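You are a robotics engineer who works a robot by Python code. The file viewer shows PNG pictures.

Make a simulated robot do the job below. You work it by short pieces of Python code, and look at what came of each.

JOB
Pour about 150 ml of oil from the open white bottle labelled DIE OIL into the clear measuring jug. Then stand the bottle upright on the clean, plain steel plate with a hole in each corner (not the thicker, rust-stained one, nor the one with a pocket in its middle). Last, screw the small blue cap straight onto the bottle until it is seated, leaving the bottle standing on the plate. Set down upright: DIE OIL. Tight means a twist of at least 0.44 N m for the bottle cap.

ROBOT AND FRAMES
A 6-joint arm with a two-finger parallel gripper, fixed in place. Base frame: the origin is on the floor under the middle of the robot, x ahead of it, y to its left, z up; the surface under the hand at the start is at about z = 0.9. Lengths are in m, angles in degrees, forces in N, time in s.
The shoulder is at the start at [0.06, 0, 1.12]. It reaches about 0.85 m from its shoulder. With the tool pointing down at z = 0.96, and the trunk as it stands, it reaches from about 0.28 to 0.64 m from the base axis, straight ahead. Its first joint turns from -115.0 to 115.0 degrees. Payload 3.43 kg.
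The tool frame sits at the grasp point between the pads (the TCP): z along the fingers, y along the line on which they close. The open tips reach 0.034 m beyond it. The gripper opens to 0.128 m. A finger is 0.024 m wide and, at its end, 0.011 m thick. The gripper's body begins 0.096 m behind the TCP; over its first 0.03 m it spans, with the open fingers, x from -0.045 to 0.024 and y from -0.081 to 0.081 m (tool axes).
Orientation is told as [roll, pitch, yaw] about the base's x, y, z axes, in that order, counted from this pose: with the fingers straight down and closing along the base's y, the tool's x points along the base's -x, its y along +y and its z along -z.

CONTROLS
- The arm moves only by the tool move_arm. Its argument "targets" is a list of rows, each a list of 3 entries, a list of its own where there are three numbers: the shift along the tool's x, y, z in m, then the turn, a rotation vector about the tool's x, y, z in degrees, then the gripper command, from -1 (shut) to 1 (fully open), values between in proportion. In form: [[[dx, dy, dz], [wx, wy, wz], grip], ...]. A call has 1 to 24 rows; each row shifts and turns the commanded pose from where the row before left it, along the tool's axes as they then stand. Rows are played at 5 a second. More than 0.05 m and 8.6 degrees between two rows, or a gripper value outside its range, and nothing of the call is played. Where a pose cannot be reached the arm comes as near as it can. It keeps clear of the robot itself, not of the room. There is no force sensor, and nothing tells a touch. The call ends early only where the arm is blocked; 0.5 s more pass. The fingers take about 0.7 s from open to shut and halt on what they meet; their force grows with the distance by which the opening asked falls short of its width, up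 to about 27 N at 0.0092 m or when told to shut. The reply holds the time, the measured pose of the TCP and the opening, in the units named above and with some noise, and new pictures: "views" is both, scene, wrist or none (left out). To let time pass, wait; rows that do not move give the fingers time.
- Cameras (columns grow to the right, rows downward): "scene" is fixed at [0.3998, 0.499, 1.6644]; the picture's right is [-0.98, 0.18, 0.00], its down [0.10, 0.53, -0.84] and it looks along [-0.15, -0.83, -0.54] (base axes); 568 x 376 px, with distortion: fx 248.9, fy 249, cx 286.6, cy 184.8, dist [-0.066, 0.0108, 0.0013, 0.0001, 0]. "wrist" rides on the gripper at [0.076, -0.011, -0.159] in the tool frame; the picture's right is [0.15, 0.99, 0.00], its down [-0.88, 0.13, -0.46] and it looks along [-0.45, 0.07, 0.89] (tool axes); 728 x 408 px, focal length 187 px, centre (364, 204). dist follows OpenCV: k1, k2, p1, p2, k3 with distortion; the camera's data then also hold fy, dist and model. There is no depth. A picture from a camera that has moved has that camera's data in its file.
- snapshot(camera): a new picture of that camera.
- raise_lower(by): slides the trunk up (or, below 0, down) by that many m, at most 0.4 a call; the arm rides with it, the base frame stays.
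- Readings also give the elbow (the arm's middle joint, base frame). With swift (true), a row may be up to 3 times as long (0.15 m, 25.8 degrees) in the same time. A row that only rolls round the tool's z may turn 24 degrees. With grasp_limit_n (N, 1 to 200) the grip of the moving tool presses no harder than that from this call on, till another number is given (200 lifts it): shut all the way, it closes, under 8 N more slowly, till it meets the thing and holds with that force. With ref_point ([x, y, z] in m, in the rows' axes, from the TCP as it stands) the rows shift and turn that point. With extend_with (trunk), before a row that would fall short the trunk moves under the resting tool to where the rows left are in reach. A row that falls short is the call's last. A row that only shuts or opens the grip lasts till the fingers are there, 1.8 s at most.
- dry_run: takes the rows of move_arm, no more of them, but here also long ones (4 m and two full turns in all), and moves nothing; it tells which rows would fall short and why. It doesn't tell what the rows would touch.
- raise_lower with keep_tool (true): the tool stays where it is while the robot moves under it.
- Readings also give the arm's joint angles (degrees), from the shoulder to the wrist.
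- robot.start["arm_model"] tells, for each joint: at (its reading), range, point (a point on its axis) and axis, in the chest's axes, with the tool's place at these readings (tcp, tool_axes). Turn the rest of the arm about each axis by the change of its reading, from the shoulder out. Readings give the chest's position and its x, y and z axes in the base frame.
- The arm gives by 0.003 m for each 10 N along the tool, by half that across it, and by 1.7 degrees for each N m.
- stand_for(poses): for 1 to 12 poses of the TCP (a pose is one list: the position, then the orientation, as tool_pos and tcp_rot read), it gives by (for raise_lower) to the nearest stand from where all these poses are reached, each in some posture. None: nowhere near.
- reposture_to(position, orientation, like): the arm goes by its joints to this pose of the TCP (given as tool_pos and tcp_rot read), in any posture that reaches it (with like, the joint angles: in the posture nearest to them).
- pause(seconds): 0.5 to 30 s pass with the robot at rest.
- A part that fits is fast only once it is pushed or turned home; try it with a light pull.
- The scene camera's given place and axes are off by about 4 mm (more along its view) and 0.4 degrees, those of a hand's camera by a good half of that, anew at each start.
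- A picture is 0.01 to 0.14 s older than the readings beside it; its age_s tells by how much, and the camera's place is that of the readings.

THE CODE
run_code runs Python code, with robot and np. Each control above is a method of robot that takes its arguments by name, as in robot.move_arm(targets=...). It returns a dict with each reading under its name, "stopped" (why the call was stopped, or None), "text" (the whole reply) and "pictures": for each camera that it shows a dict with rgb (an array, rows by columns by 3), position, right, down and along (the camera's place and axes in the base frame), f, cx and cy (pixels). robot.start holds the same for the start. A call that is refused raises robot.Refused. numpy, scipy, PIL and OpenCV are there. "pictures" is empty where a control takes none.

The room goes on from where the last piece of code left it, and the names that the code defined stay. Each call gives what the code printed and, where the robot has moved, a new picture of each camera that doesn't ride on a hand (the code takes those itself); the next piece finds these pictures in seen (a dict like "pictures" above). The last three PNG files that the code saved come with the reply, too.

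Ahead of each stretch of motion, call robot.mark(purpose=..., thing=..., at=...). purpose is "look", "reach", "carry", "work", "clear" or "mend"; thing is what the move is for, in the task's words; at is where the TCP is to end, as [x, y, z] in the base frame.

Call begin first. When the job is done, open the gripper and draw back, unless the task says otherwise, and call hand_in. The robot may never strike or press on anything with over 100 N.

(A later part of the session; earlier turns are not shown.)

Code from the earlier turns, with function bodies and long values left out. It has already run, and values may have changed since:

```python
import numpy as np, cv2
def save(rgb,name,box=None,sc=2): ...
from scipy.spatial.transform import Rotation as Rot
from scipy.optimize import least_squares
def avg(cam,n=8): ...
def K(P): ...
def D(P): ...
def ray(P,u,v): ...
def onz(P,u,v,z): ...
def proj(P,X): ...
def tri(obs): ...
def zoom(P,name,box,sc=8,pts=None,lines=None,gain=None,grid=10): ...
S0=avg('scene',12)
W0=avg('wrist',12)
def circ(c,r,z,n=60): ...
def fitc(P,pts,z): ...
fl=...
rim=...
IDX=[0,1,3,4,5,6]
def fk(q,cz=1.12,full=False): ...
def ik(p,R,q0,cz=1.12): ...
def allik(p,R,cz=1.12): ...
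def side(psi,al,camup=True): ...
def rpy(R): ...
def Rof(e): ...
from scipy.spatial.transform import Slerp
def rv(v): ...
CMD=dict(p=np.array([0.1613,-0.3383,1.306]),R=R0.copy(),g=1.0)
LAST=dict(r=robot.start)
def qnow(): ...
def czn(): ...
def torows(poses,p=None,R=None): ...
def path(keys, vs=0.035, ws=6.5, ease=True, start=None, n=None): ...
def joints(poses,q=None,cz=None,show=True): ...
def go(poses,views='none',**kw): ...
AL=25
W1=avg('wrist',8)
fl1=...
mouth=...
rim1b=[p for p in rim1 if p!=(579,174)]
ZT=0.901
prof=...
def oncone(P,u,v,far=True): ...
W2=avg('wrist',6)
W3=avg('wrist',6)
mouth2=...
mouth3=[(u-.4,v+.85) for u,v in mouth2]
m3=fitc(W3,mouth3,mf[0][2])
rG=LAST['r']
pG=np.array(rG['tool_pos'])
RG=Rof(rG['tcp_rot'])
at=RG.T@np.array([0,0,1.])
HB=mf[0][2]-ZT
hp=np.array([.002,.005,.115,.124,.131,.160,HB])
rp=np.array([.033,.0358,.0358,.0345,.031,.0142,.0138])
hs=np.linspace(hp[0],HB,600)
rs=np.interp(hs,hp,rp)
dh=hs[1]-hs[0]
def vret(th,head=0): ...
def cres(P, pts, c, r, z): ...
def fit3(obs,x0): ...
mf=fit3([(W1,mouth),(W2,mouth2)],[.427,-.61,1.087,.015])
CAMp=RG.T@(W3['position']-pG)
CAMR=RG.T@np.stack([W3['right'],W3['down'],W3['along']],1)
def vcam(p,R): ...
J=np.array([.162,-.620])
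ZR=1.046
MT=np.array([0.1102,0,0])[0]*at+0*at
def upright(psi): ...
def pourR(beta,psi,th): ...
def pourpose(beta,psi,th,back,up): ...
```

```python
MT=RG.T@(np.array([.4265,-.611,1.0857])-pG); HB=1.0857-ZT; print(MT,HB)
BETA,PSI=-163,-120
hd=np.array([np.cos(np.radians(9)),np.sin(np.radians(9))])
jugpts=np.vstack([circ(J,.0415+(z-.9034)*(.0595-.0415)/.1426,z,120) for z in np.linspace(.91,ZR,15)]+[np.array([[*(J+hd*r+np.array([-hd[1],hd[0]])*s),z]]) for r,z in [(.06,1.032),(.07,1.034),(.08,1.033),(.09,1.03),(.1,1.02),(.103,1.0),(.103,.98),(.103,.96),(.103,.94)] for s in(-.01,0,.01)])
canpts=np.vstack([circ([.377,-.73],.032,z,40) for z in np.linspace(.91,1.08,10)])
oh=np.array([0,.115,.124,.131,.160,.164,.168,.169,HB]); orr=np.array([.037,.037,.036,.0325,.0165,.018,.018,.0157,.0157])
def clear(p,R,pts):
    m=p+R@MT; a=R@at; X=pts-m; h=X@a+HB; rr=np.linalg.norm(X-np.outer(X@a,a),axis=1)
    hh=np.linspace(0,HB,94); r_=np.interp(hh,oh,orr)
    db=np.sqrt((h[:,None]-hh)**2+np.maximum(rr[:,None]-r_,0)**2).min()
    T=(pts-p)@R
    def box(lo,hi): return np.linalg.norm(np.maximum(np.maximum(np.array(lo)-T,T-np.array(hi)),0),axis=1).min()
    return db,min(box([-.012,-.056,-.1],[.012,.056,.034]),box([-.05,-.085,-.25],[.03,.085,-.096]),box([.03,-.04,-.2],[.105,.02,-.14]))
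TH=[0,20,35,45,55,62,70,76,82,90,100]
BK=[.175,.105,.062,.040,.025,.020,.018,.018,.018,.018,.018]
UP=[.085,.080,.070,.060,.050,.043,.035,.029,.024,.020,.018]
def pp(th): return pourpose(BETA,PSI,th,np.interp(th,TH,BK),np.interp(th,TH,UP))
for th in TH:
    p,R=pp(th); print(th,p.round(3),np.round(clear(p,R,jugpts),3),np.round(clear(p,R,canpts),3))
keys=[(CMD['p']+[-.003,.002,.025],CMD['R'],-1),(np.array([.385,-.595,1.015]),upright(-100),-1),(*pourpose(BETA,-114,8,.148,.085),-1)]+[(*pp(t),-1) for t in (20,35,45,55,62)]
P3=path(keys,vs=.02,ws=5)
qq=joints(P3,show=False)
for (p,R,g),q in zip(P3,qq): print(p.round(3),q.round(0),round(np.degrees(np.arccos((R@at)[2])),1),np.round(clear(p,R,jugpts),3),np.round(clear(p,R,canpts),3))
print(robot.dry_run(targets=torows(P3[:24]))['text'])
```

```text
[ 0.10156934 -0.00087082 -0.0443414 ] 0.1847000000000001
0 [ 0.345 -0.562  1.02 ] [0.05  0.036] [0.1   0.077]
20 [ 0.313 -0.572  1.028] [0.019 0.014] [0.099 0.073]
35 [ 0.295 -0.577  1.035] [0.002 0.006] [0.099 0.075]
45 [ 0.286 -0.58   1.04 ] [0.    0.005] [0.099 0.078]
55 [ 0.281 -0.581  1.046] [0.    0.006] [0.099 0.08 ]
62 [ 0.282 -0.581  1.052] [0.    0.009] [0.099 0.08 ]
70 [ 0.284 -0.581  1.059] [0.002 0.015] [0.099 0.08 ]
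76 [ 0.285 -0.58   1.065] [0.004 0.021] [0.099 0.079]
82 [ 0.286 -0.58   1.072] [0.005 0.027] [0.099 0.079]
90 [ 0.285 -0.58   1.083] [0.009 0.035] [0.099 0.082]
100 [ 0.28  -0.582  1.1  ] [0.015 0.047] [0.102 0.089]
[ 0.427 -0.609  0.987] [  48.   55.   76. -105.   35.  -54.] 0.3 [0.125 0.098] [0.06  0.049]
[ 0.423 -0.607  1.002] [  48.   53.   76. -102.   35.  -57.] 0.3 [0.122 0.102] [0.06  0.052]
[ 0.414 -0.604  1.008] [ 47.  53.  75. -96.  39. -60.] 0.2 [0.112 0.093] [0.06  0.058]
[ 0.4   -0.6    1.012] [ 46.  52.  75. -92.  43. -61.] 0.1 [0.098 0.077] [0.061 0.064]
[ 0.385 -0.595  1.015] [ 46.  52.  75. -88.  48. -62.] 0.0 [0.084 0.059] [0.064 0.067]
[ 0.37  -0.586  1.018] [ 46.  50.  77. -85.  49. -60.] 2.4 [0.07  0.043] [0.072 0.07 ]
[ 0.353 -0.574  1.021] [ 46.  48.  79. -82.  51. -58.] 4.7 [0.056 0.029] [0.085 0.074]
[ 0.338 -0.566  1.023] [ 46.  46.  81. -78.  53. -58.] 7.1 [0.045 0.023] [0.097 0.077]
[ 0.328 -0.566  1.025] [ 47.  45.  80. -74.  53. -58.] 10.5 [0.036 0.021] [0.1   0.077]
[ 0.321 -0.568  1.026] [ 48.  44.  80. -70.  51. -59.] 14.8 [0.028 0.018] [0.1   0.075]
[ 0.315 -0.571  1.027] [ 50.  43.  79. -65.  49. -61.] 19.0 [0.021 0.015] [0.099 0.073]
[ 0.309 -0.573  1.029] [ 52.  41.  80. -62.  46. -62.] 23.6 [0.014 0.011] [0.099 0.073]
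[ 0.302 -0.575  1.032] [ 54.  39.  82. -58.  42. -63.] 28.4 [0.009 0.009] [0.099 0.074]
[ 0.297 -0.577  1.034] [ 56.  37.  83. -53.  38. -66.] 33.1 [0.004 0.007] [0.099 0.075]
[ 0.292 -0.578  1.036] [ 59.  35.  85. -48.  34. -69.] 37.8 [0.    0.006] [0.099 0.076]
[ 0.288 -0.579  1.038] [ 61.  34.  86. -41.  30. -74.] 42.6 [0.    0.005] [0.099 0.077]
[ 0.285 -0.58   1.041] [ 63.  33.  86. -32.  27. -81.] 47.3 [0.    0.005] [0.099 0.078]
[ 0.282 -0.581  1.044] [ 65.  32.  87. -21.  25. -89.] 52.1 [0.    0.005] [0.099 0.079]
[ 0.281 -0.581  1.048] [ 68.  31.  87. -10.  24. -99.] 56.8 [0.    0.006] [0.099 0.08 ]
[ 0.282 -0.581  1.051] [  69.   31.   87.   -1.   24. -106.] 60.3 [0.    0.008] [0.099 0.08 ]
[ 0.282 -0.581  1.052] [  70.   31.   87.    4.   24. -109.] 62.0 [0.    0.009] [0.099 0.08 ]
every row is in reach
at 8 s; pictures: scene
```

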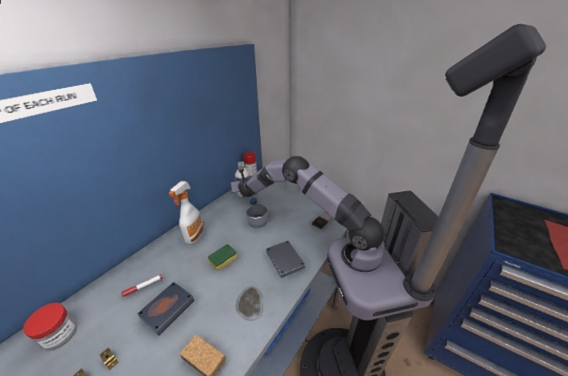

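```python
BETA,PSI=-152,-112
TH=[0,20,35,45,55,62,70,76,82,90,100]
BK=[.180,.115,.072,.048,.028,.022,.020,.020,.020,.020,.020]
UP=[]
for th,bk in zip(TH,BK):
    for up in np.arange(.02,.16,.002):
        if min(clear(*pourpose(BETA,PSI,th,bk,up),jugpts))>.013: break
    UP.append(round(up,3))
print(UP)
UP[:4]=[.09,.09,max(.085,UP[2]),max(.078,UP[3])]
def pp(th): return pourpose(BETA,PSI,th,np.interp(th,TH,BK),np.interp(th,TH,UP))
keys=[(CMD['p']+[-.003,.003,.025],CMD['R'],-1),(np.array([.385,-.58,1.018]),upright(-97),-1),(*pourpose(BETA,-108,8,.155,.09),-1)]+[(*pp(t),-1) for t in (20,35,45,55,62)]
P3=path(keys,vs=.02,ws=5)
ext=[(*pp(t),-1) for t in (70,76,82,90,96)]
qq=joints(P3+ext,show=False)
for (p,R,g),q in zip(P3+ext,qq): print(p.round(3),q.round(0),round(np.degrees(np.arccos((R@at)[2])),1),np.round(clear(p,R,jugpts),3),np.round(clear(p,R,canpts),3))
print(robot.dry_run(targets=torows(P3[:24]))['text'])
```

```text
[np.float64(0.02), np.float64(0.02), np.float64(0.062), np.float64(0.068), np.float64(0.064), np.float64(0.058), np.float64(0.048), np.float64(0.04), np.float64(0.034), np.float64(0.026), np.float64(0.02)]
[ 0.427 -0.609  0.987] [  48.   55.   76. -105.   35.  -54.] 0.3 [0.125 0.098] [0.06  0.049]
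[ 0.423 -0.606  1.002] [  48.   52.   77. -103.   35.  -56.] 0.3 [0.121 0.102] [0.062 0.053]
[ 0.411 -0.598  1.01 ] [ 46.  51.  78. -98.  39. -58.] 0.2 [0.11 0.09] [0.065 0.065]
[ 0.393 -0.586  1.016] [ 46.  49.  81. -95.  43. -57.] 0.1 [0.093 0.069] [0.074 0.078]
[ 0.377 -0.574  1.02 ] [ 45.  47.  84. -92.  46. -56.] 1.0 [0.08  0.055] [0.084 0.087]
[ 0.361 -0.558  1.023] [ 45.  43.  88. -90.  47. -54.] 3.0 [0.068 0.042] [0.1   0.098]
[ 0.345 -0.543  1.025] [ 45.  40.  93. -88.  48. -52.] 4.9 [0.061 0.039] [0.117 0.108]
[ 0.332 -0.532  1.027] [ 45.  38.  95. -86.  48. -51.] 6.9 [0.057 0.045] [0.13  0.116]
[ 0.323 -0.531  1.03 ] [ 46.  36.  95. -82.  47. -52.] 9.9 [0.052 0.046] [0.134 0.116]
[ 0.317 -0.534  1.033] [ 47.  35.  95. -77.  45. -55.] 14.4 [0.045 0.043] [0.132 0.113]
[ 0.312 -0.538  1.037] [ 49.  34.  93. -71.  42. -59.] 18.9 [0.039 0.039] [0.13  0.109]
[ 0.306 -0.541  1.041] [ 52.  32.  93. -66.  38. -62.] 23.6 [0.034 0.035] [0.129 0.107]
[ 0.301 -0.544  1.045] [ 54.  30.  94. -59.  34. -68.] 28.3 [0.03  0.031] [0.129 0.105]
[ 0.295 -0.547  1.049] [ 57.  29.  93. -51.  31. -74.] 33.1 [0.027 0.028] [0.129 0.104]
[ 0.29  -0.55   1.053] [ 60.  28.  93. -41.  29. -83.] 37.8 [0.024 0.026] [0.129 0.103]
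[ 0.286 -0.552  1.056] [ 62.  27.  92. -29.  27. -93.] 42.5 [0.022 0.024] [0.129 0.103]
[ 0.281 -0.555  1.059] [  65.   26.   92.  -17.   26. -103.] 47.3 [0.018 0.022] [0.129 0.102]
[ 0.276 -0.557  1.06 ] [  68.   27.   91.   -4.   26. -114.] 52.0 [0.014 0.02 ] [0.129 0.102]
[ 0.274 -0.558  1.062] [  70.   27.   90.    7.   28. -123.] 56.8 [0.013 0.021] [0.129 0.102]
[ 0.274 -0.558  1.065] [  72.   27.   89.   14.   30. -129.] 60.3 [0.013 0.023] [0.129 0.102]
[ 0.274 -0.558  1.067] [  73.   27.   88.   17.   31. -131.] 62.0 [0.013 0.024] [0.129 0.102]
[ 0.276 -0.557  1.072] [  76.   28.   87.   30.   36. -140.] 70.0 [0.013 0.031] [0.129 0.102]
[ 0.277 -0.556  1.076] [  78.   29.   85.   38.   40. -144.] 76.0 [0.014 0.036] [0.129 0.102]
[ 0.278 -0.556  1.082] [  80.   30.   84.   44.   44. -147.] 82.0 [0.015 0.042] [0.129 0.102]
[ 0.277 -0.557  1.089] [  83.   32.   81.   52.   51. -149.] 90.0 [0.015 0.049] [0.129 0.104]
[ 0.274 -0.558  1.097] [  86.   34.   79.   56.   56. -149.] 96.0 [0.016 0.056] [0.13  0.105]
every row is in reach
at 8 s; pictures: scene
```

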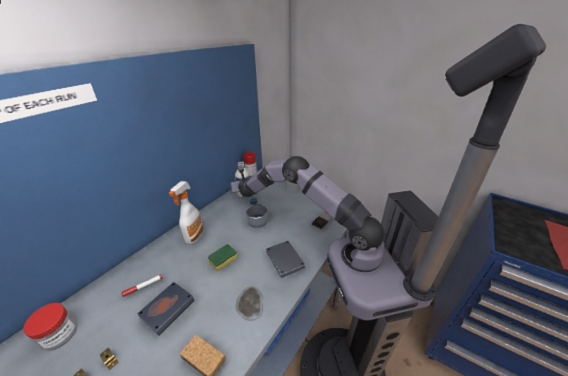

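```python
robot.mark(purpose='carry',thing='DIE OIL bottle to the measuring jug',at=P3[-1][0].tolist())
r=go(P3)
W4=avg('wrist',6); S4=avg('scene',8)
def meas(r=None):
    r=r or LAST['r']; p=np.array(r['tool_pos']); R=Rof(r['tcp_rot']); return p,R
def tilt(r=None): return np.degrees(np.arccos((meas(r)[1]@at)[2]))
p,R=meas(); print('tilt',tilt())
def mouthcirc(p,R,r=.0155):
    a=R@at; u=np.cross(a,[0,1,0]); u/=np.linalg.norm(u); v=np.cross(a,u); t=np.linspace(0,2*np.pi,50)[:,None]
    return p+R@MT+r*(np.cos(t)*u+np.sin(t)*v)
save(W4['rgb'],'w.png',sc=2)
zoom(W4,'a.png',(340,0,620,160),5,lines=[proj(W4,mouthcirc(p,R)),proj(W4,circ(J,.0587,1.045)),proj(W4,circ([.1625,-.619],.04,.9034))],grid=20)
zoom(S4,'s.png',(240,120,340,210),10)
```

```text
t 12.0 pos [0.2725, -0.5589, 1.0667] err mm [-1.5 -0.6 -0.5] deg [-0.15  0.03  0.24] gap 0.07 q [72.9, 27.0, 0.0, 88.5, 18.0, 30.8, -132.1] cz 1.1199
tilt 61.90622685782527
at 12 s; pictures: scene, w.png, a.png, s.png
```

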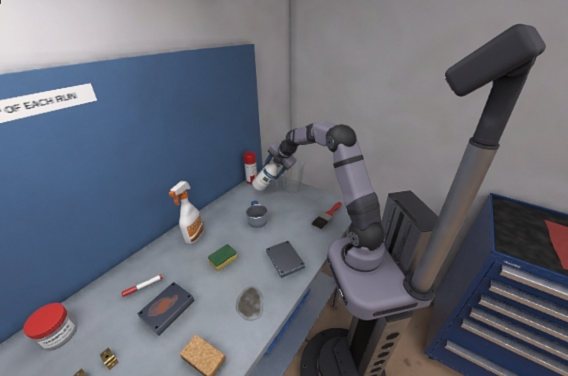

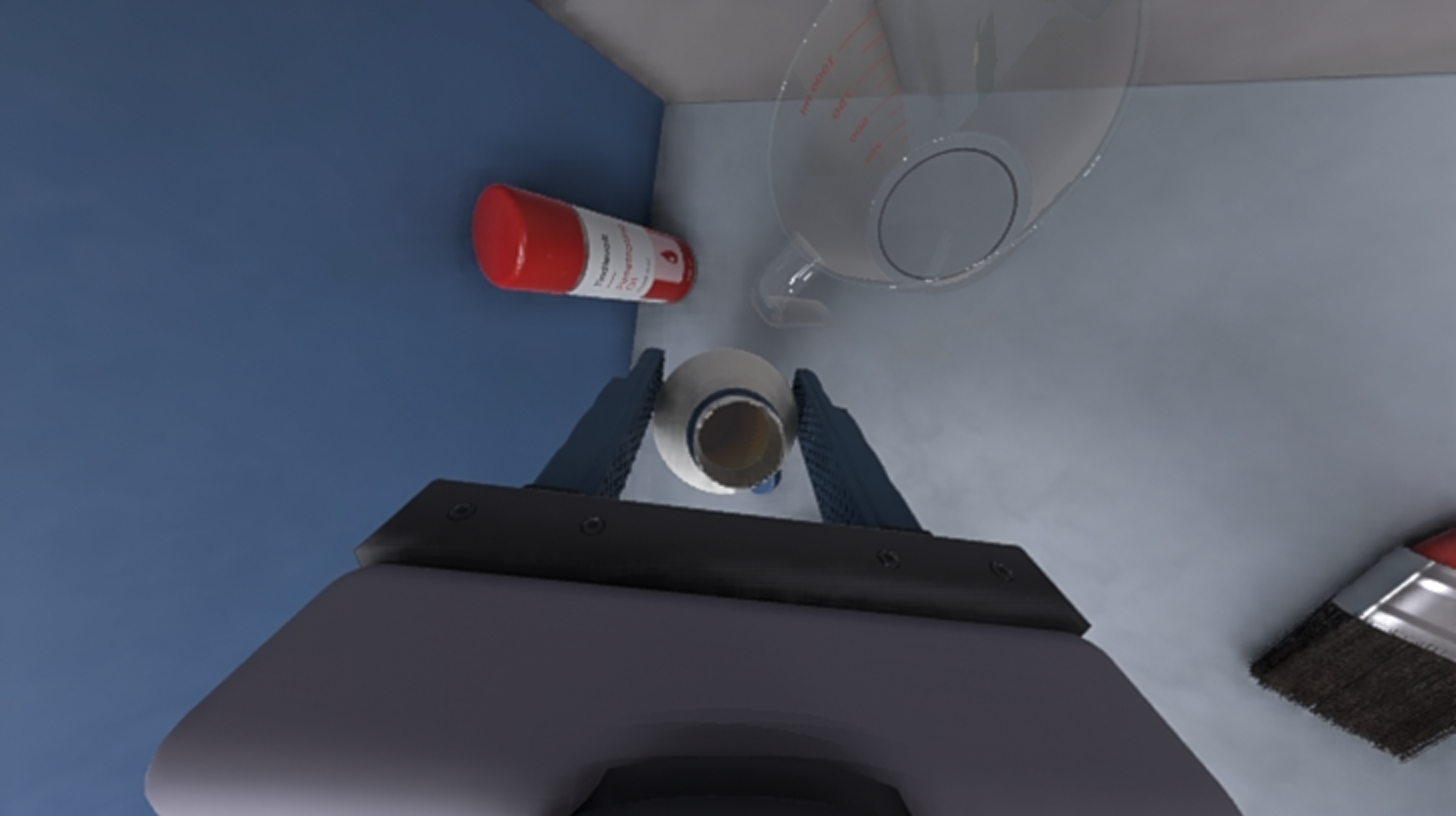

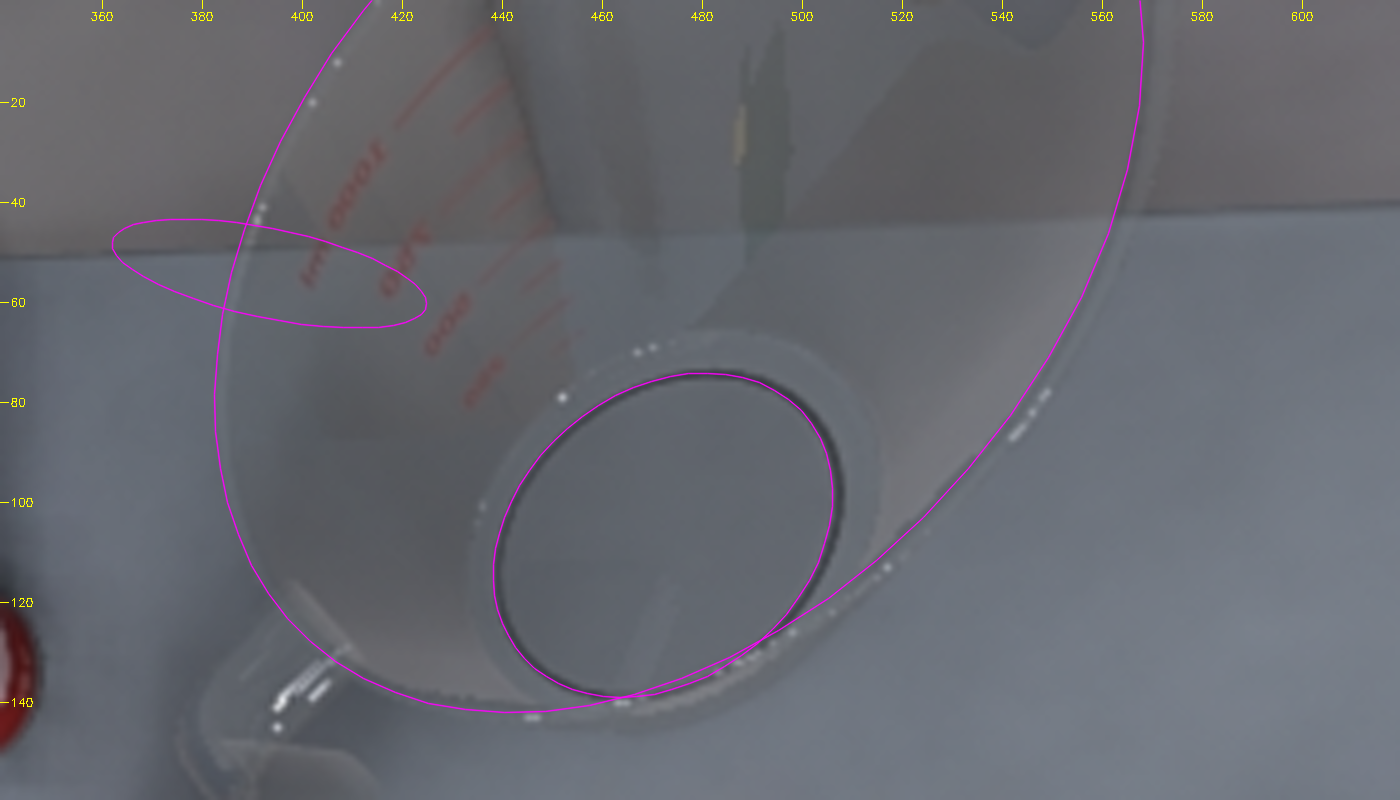

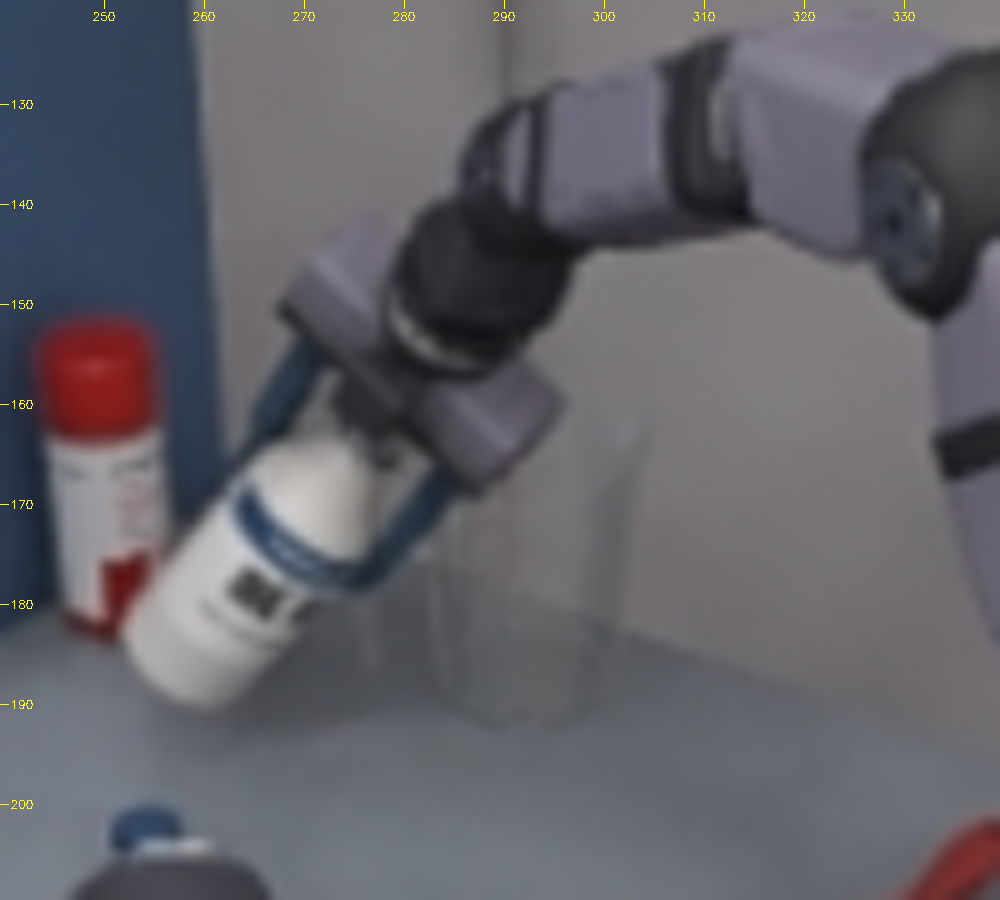

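```python
w=robot.snapshot(camera='wrist'); W5=w['pictures']['wrist']; print(w['text'][:200])
zoom(W4,'a.png',(315,165,415,260),10)
zoom(W5,'b.png',(315,165,415,260),10)
zoom(seen['scene'],'s.png',(235,140,315,230),11)
```

```text
taken
at 12 s; pictures: a.png, b.png, s.png
```

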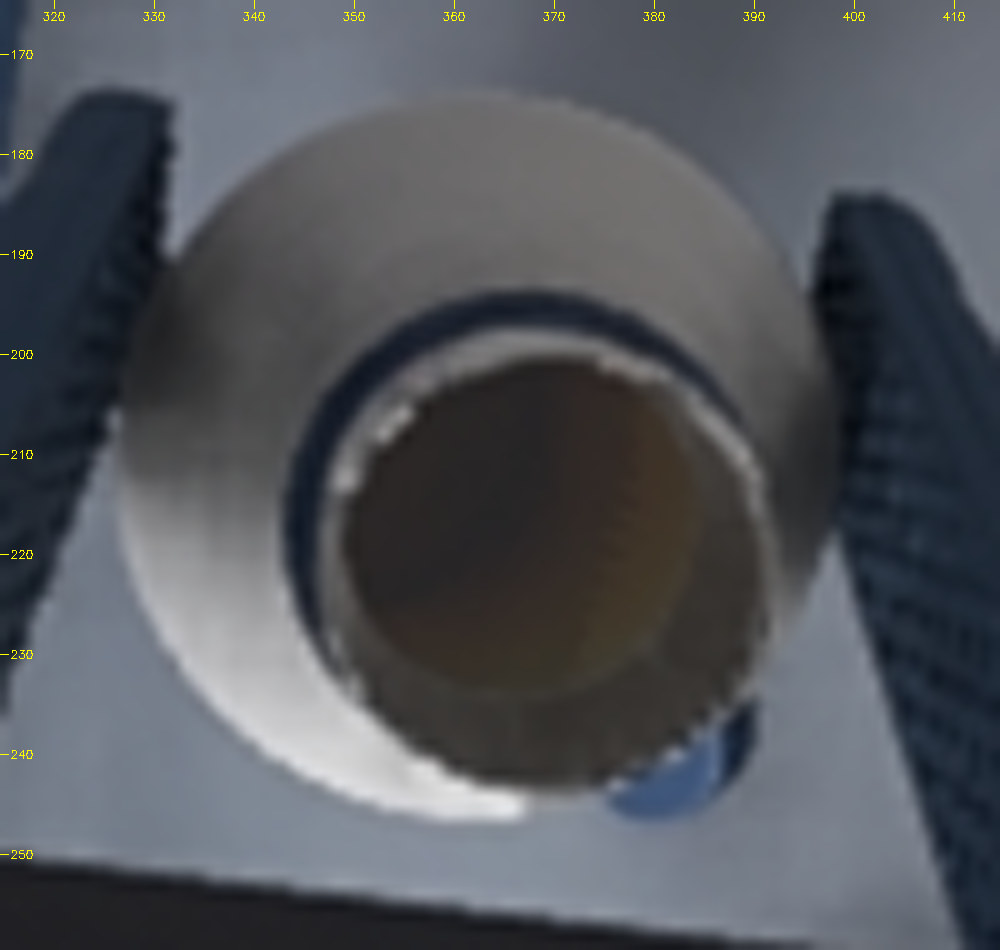

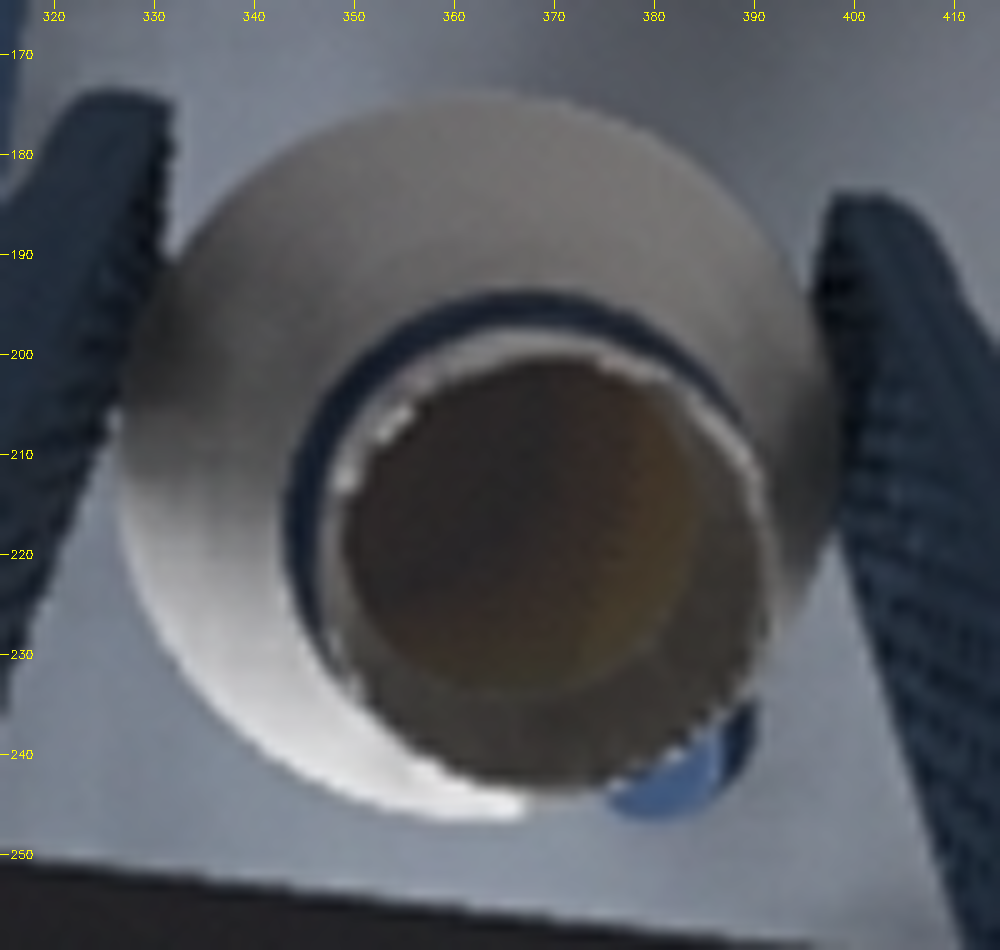

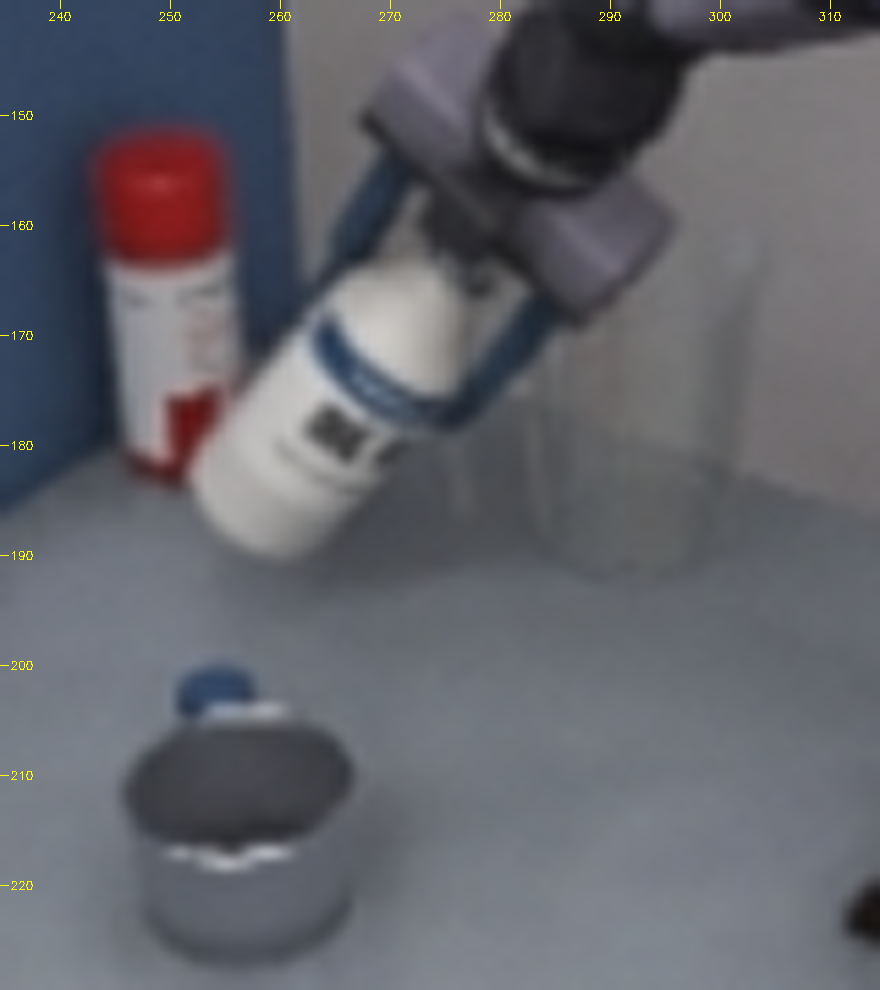

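```python
p4,R4=meas()
mo=[(348,215),(350,209.5),(354,205),(360,201.3),(367,199.3),(375,199.7),(382,202.5),(388,208),(391.5,216),(392.3,224),(389.5,233),(383,240),(376,243.3),(368,244),(360,242.3),(353,236.5),(348.5,229),(347,222)]
bo=[(326.7,208),(328,197.5),(333,189),(341,180.5),(351,175.5),(362,173.7),(373,175),(383,179.5),(391,187),(396.5,197),(398.7,209),(397.5,220),(362,246.5),(352,245),(342,240.5),(334,232.5),(328.5,221.5)]
def c3(c,a,r,n=200):
    u=np.cross(a,[0,1,0]); u/=np.linalg.norm(u); v=np.cross(a,u); t=np.linspace(0,2*np.pi,n)[:,None]; return c+r*(np.cos(t)*u+np.sin(t)*v)
def pres(P,pts,c,a,r):
    out=[]
    for u,v in pts:
        d=ray(P,u,v); t=((c-P['position'])@a)/(d@a); out.append((np.linalg.norm(P['position']+t*d-c)-r)/t*187)
    return np.array(out)
def un(x): a=np.array([np.cos(x[3]),x[4],-np.sin(x[3])]); return p4+R4@x[:3],R4@a/np.linalg.norm(a)
def f(x):
    m,a=un(x); return np.r_[pres(W4,mo,m,a,.0155),pres(W4,bo,m-a*(HB-.124),a,.036),x[4]*30]
o=least_squares(f,[.02,0,-.04,1.1,0],x_scale=.001); print(o.x,np.degrees(o.x[3]),np.abs(o.fun).max())
m,a=un(o.x); print('mouth',m,'axis',a,'tilt',np.degrees(np.arccos(a[2])),'base',m-a*HB)
mt=o.x[:3]; a_t=R4.T@a
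for h in (0,.06,.1,.115,.124): print(h,(mt-a_t*(HB-h)).round(4))
zoom(S4,'s.png',(235,140,315,230),11,lines=[proj(S4,c3(m-a*(HB-h),a,r_)) for h,r_ in prof])
print('cap',tri([(W4,382,238.5),(S4,254.3,202)]),onz(S4,254.3,202,.9246),onz(S0,253,199.9,.9246))
```

```text
[ 0.00955117  0.00203552 -0.05276441  1.17977768  0.02514961] 67.5962820304167 0.7544884160315196
mouth [ 0.24770162 -0.53824472  1.10957016] axis [-0.58025295  0.2094944   0.78703152] tilt 38.091038995400616 base [ 0.35487434 -0.57693834  0.96420544]
0 [-0.0608 -0.0026  0.1179]
0.06 [-0.038  -0.0011  0.0625]
0.1 [-0.0227 -0.0001  0.0255]
0.115 [-0.017   0.0003  0.0117]
0.124 [-0.0136  0.0005  0.0033]
cap (array([ 0.37375716, -0.50100721,  0.923316  ]), [array([-1.7,  0.1]), array([0.5, 0.3])]) [ 0.37615468 -0.50239831  0.9246    ] [ 0.38124371 -0.52117389  0.9246    ]
at 12 s; pictures: s.png
```

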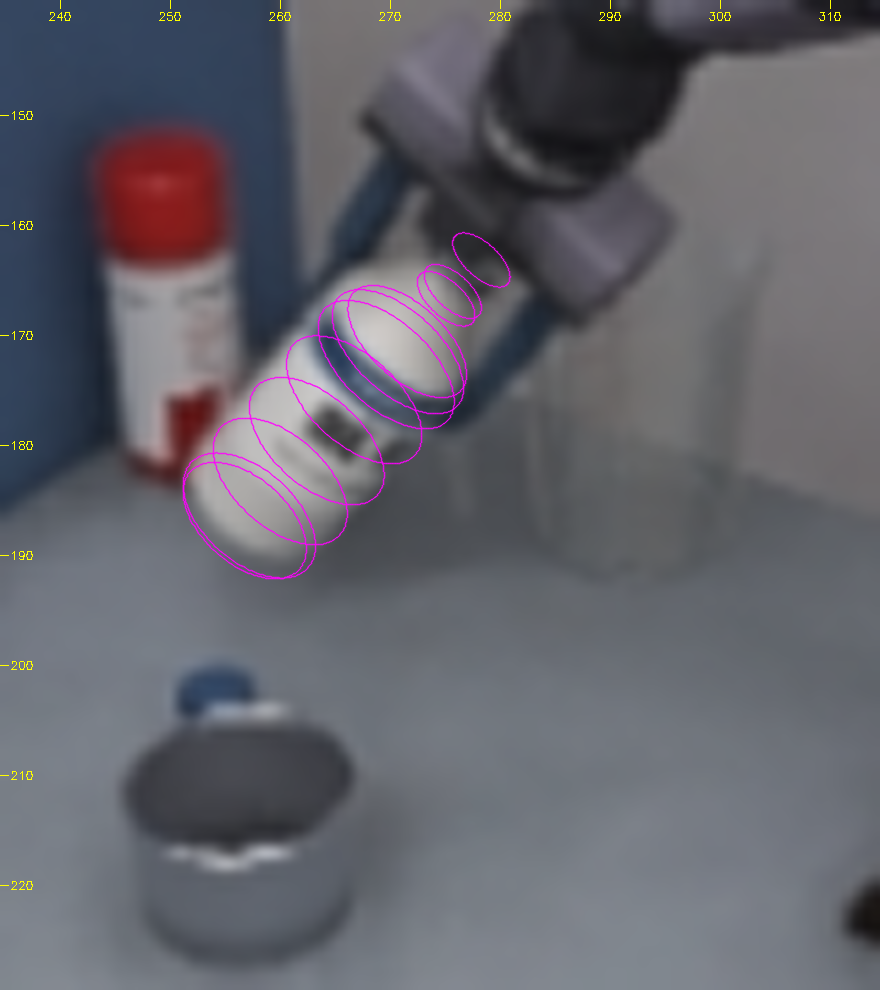

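```python
print([round(x[2],4) for x in P3])
print('scene bias: mouth',proj(S0,[.4265,-.611,1.0857]),'seen 240.5,162.9; base low',proj(S0,circ([.4265,-.611],.034,.901))[:,1].max(),'seen 197.0')
print('now base low',proj(S4,c3(m-a*HB,a,.034))[:,1].max(),proj(S4,c3(m-a*HB,a,.034))[:,0].min(),'seen 190.2, 252')
y=R4[:,1]; up=np.array([0,0,1.]); e=up-y*(up@y); e/=np.linalg.norm(e); print('y',y,'off pendulum',np.degrees(np.arccos(e@a)))
print('fk-meas',fk(qnow())[0]-p4, fk(np.array(rG['joint angles'])[IDX])[0]-pG)
for sc in (.97,1,1.03):
    def f(x):
        m,a=un(x); return np.r_[pres(W4,mo,m,a,.0155*sc),pres(W4,bo,m-a*(HB-.124),a,.036*sc),x[4]*30]
    o2=least_squares(f,[.02,0,-.04,1.1,0],x_scale=.001); print(sc,o2.x.round(4),o2.cost)
zoom(W4,'a.png',(280,150,460,290),6,grid=20,lines=[proj(W4,[p4+R4@np.array([x,s*.035,z]) for x,z in [(.012,-.09),(.012,.034),(-.012,.034),(-.012,-.09)]]) for s in(-1,1)],gain=1)
```

```text
[np.float64(-1.0), np.float64(-1.0), np.float64(-1.0), np.float64(-1.0), np.float64(-1.0), np.float64(-1.0), np.float64(-1.0), np.float64(-1.0), np.float64(-1.0), np.float64(-1.0), np.float64(-1.0), np.float64(-1.0), np.float64(-1.0), np.float64(-1.0), np.float64(-1.0), np.float64(-1.0), np.float64(-1.0), np.float64(-1.0), np.float64(-1.0), np.float64(-1.0), np.float64(-1.0)]
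scene bias: mouth [[240.19328692 163.95929447]] seen 240.5,162.9; base low 198.31868519390275 seen 197.0
now base low 192.1198056739517 251.15999044975646 seen 190.2, 252
y [-0.62513294  0.53247655 -0.57068163] off pendulum 12.604968558075713
fk-meas [ 8.79566577e-04  4.59051872e-04 -7.28472637e-05] [ 0.00080997 -0.00045985  0.00097776]
0.97 [ 0.012   0.0015 -0.0566  1.1771  0.0234] 4.707307329714525
1 [ 0.0096  0.002  -0.0528  1.1798  0.0251] 2.695317534719802
1.03 [ 0.0071  0.0025 -0.0489  1.1824  0.0269] 1.7825056585889028
at 12 s; pictures: a.png
```

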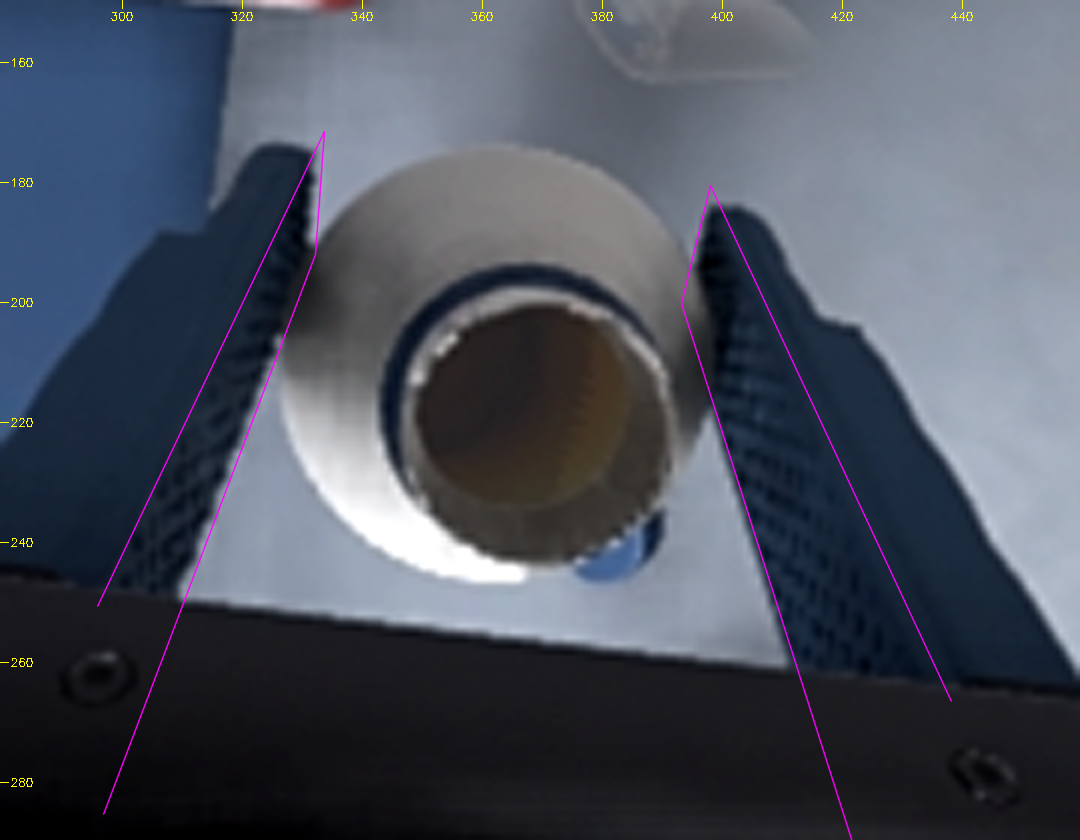

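```python
mt=np.array([0.0105,0.0012,-0.054]); a_t=np.array([np.cos(1.179),0.012,-np.sin(1.179)]); a_t/=np.linalg.norm(a_t); bt=mt-a_t*HB
Rc=CMD['R']; a0=Rc@a_t; b0=CMD['p']+Rc@bt; k=np.cross(a0,[0,0,1]); th0=np.degrees(np.arccos(a0[2])); k/=np.linalg.norm(k)
PM=[]
B2=np.array([.348,-.590])
for s,c in [(.03,.032),(.12,.019),(.27,.011),(.44,.008),(.61,.007),(.78,.006),(.92,.005),(1,.005)]:
    R=rv(k*th0*s)@Rc; th=th0*(1-s); xy=b0[:2]+(B2-b0[:2])*s
    b=np.array([*xy,ZT+c+.035*np.sin(np.radians(th))]); PM.append((b-R@bt,R,-1.0))
joints(PM)
MTold,atold=MT,at; MT,at=mt,a_t
for p,R,g in PM: print(np.round(clear(p,R,jugpts),3),np.round(clear(p,R,canpts),3),end=' | ')
print(PM[-1][1][:,2], robot.dry_run(targets=torows(PM))['text'])
```

```text
[ 0.276 -0.559  1.058] [  72.   28.   88.   16.   31. -130.] 
[ 0.281 -0.563  1.047] [  71.   31.   84.    9.   33. -124.] 
[ 0.29  -0.569  1.043] [  68.   35.   77.   -1.   40. -116.] 
[ 0.302 -0.575  1.043] [  65.   41.   65.   -8.   50. -111.] 
[ 0.313 -0.582  1.043] [  62.   49.   50.  -12.   62. -109.] 
[ 0.326 -0.59   1.041] [  60.   65.   19.  -16.   81. -111.] 
[ 0.336 -0.596  1.038] [  58.   69.   13.  -19.   84. -111.] ERR 13.8
[ 0.342 -0.599  1.037] [  57.   70.   13.  -22.   83. -111.] ERR 22.0
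[0.02 0.02] [0.088 0.1  ] | [0.017 0.02 ] [0.087 0.095] | [0.019 0.019] [0.085 0.085] | [0.024 0.019] [0.082 0.075] | [0.031 0.019] [0.08  0.066] | [0.039 0.02 ] [0.077 0.056] | [0.045 0.022] [0.075 0.051] | [0.048 0.025] [0.074 0.047] | [-0.2377567  -0.29900432 -0.92415809] would fall short: row 7, 8 (row 7: the arm is stretched; short by 0.012 m and 5.0 degrees; no clear posture reaches the last pose from here; it does with the tool turned by [-17.0, -22.0, 11.0] degrees about the base axes; with extend_with the robot looks for a place from which the rows are in reach)
at 12 s; pictures: scene
```

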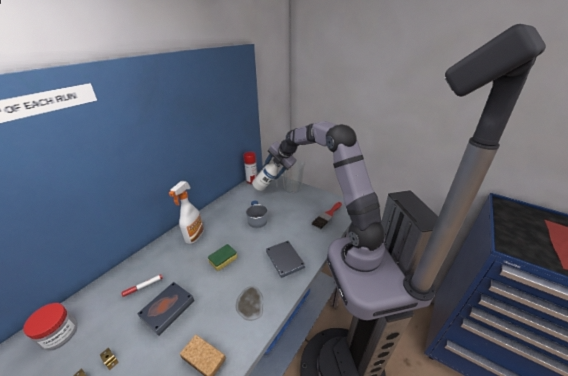

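```python
def upr(psi,a_):
    al=np.degrees(np.arctan2(-a_[2],a_[0])); R=side(psi,al); k=np.cross(R@a_,[0,0,1]); return Rot.from_rotvec(k).as_matrix()@R
Rf=upr(-76,a_t); sl=Slerp([0,1],Rot.from_matrix([Rc,Rf])); B2=np.array([.356,-.587]); PM=[]
for s,c in [(.02,.032),(.10,.019),(.24,.011),(.40,.008),(.56,.007),(.72,.006),(.86,.005),(.96,.005),(1,.005)]:
    R=sl(s).as_matrix(); th=np.arccos((R@a_t)[2]); xy=b0[:2]+(B2-b0[:2])*s
    b=np.array([*xy,ZT+c+.035*np.sin(th)]); PM.append((b-R@bt,R,-1.0))
    y=R[:,1]; e=up-y*(up@y); e/=np.linalg.norm(e); print(round(np.degrees(th),1),round(np.degrees(np.arccos(min(1,e@(R@a_t)))),1),np.round(clear(*PM[-1][:2],jugpts),3))
joints(PM); t=robot.dry_run(targets=torows(PM))['text']; print(t)
if 'every row' in t:
    robot.mark(purpose='mend',thing='DIE OIL bottle, slipped in the grip: stand it on the table',at=PM[-1][0].tolist())
    r=go(PM); W6=avg('wrist',3); S6=avg('scene',4)
    save(W6['rgb'],'w.png',sc=2); zoom(W6,'a.png',(315,165,415,260),10); zoom(S6,'s.png',(235,140,315,230),11)
```

```text
36.7 12.1 [0.019 0.02 ]
33.8 9.6 [0.015 0.018]
28.8 6.0 [0.015 0.009]
22.9 2.9 [0.02 0.  ]
16.9 1.1 [0.028 0.004]
10.8 0.7 [0.039 0.016]
5.4 0.8 [0.048 0.029]
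1.5 0.7 [0.054 0.036]
0.0 0.7 [0.057 0.04 ]
[ 0.275 -0.56   1.057] [  73.   28.   88.   18.   30. -133.] 
[ 0.28  -0.565  1.047] [  72.   31.   86.   16.   31. -135.] 
[ 0.29  -0.574  1.043] [  71.   34.   79.   11.   36. -139.] 
[ 0.302 -0.583  1.043] [  69.   39.   71.    7.   42. -143.] 
[ 0.317 -0.59   1.043] [  67.   43.   62.    3.   48. -148.] 
[ 0.332 -0.594  1.042] [  65.   48.   53.   -1.   55. -153.] 
[ 0.345 -0.597  1.04 ] [  63.   53.   44.   -4.   60. -158.] 
[ 0.355 -0.597  1.038] [  62.   57.   37.   -6.   65. -162.] 
[ 0.359 -0.597  1.037] [  61.   59.   34.   -7.   66. -164.] 
every row is in reach
Traceback (most recent call last):
  File "code22", line 12, in <module>
    r=go(PM); W6=avg('wrist',3); S6=avg('scene',4)
  File "code6", line 36, in go
    r=robot.move_arm(targets=torows(ch),views=views,**kw); LAST['r']=r
Refused: row 3 steps farther than a row can; nothing moved
at 12 s; pictures: scene
```

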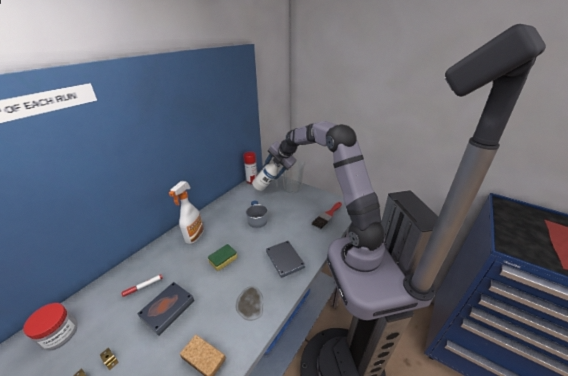

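```python
B2=np.array([.364,-.586]); PM=[]; ok=True
for s,c,dx in [(.015,.033,.002),(.06,.022,.008),(.14,.014,.016),(.24,.010,.021),(.35,.008,.023),(.46,.007,.022),(.57,.007,.018),(.68,.006,.013),(.79,.006,.008),(.89,.005,.004),(.965,.005,.001),(1,.005,0)]:
    R=sl(s).as_matrix(); th=np.arccos((R@a_t)[2]); xy=b0[:2]+(B2-b0[:2])*s+[dx,0]
    b=np.array([*xy,ZT+c+.035*np.sin(th)]); PM.append((b-R@bt,R,-1.0))
    cl=np.r_[clear(*PM[-1][:2],jugpts),clear(*PM[-1][:2],canpts),clear(*PM[-1][:2],circ([.375,-.502],.019,.925))]; print(round(np.degrees(th),1),cl.round(3)); ok&=cl.min()>.012
joints(PM); t=robot.dry_run(targets=torows(PM))['text']; print(t,ok,max(np.linalg.norm(x[1]) for x in torows(PM)))
if 'every row' in t and ok:
    robot.mark(purpose='mend',thing='DIE OIL bottle, slipped in the grip: stand it on the table',at=PM[-1][0].tolist())
    r=go(PM); W6=avg('wrist',3); S6=avg('scene',4)
    save(W6['rgb'],'w.png',sc=2); zoom(W6,'a.png',(315,165,415,260),10); zoom(S6,'s.png',(225,140,315,230),11)
```

```text
36.8 [0.021 0.021 0.088 0.1   0.031 0.124]
35.3 [0.022 0.023 0.087 0.094 0.023 0.115]
32.4 [0.027 0.022 0.085 0.085 0.02  0.107]
28.8 [0.034 0.02  0.083 0.079 0.02  0.105]
24.7 [0.041 0.018 0.082 0.077 0.021 0.106]
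20.6 [0.047 0.022 0.081 0.077 0.022 0.108]
16.5 [0.051 0.026 0.08  0.079 0.023 0.111]
12.3 [0.055 0.031 0.079 0.08  0.025 0.112]
8.1 [0.058 0.037 0.077 0.08  0.026 0.112]
4.2 [0.061 0.042 0.077 0.079 0.027 0.109]
1.4 [0.063 0.045 0.076 0.077 0.028 0.106]
0.0 [0.065 0.048 0.076 0.076 0.029 0.105]
[ 0.277 -0.559  1.058] [  72.   28.   88.   17.   30. -132.] 
[ 0.286 -0.562  1.049] [  71.   30.   86.   16.   30. -133.] 
[ 0.3   -0.568  1.043] [  70.   33.   82.   13.   33. -133.] 
[ 0.313 -0.574  1.042] [  68.   36.   76.    9.   36. -135.] 
[ 0.324 -0.58   1.042] [  67.   39.   70.    6.   41. -137.] 
[ 0.333 -0.585  1.043] [  66.   43.   64.    3.   46. -141.] 
[ 0.34  -0.589  1.043] [  65.   46.   57.    1.   50. -145.] 
[ 0.346 -0.593  1.042] [  64.   49.   51.   -1.   55. -149.] 
[ 0.353 -0.595  1.042] [  63.   52.   45.   -3.   59. -154.] 
[ 0.359 -0.596  1.039] [  62.   56.   38.   -5.   63. -158.] 
[ 0.364 -0.596  1.038] [  61.   59.   33.   -6.   66. -161.] 
[ 0.367 -0.596  1.037] [  60.   60.   30.   -7.   68. -163.] 
every row is in reach True 6.856994791350068
t 15.0 pos [0.3675, -0.5967, 1.0368] err mm [ 0.3 -0.2  0. ] deg [ 0.08 -0.12  0.17] gap 0.07 q [60.3, 60.2, 0.0, 30.3, -6.9, 68.0, -163.2] cz 1.1197
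at 15 s; pictures: scene, w.png, a.png, s.png
```

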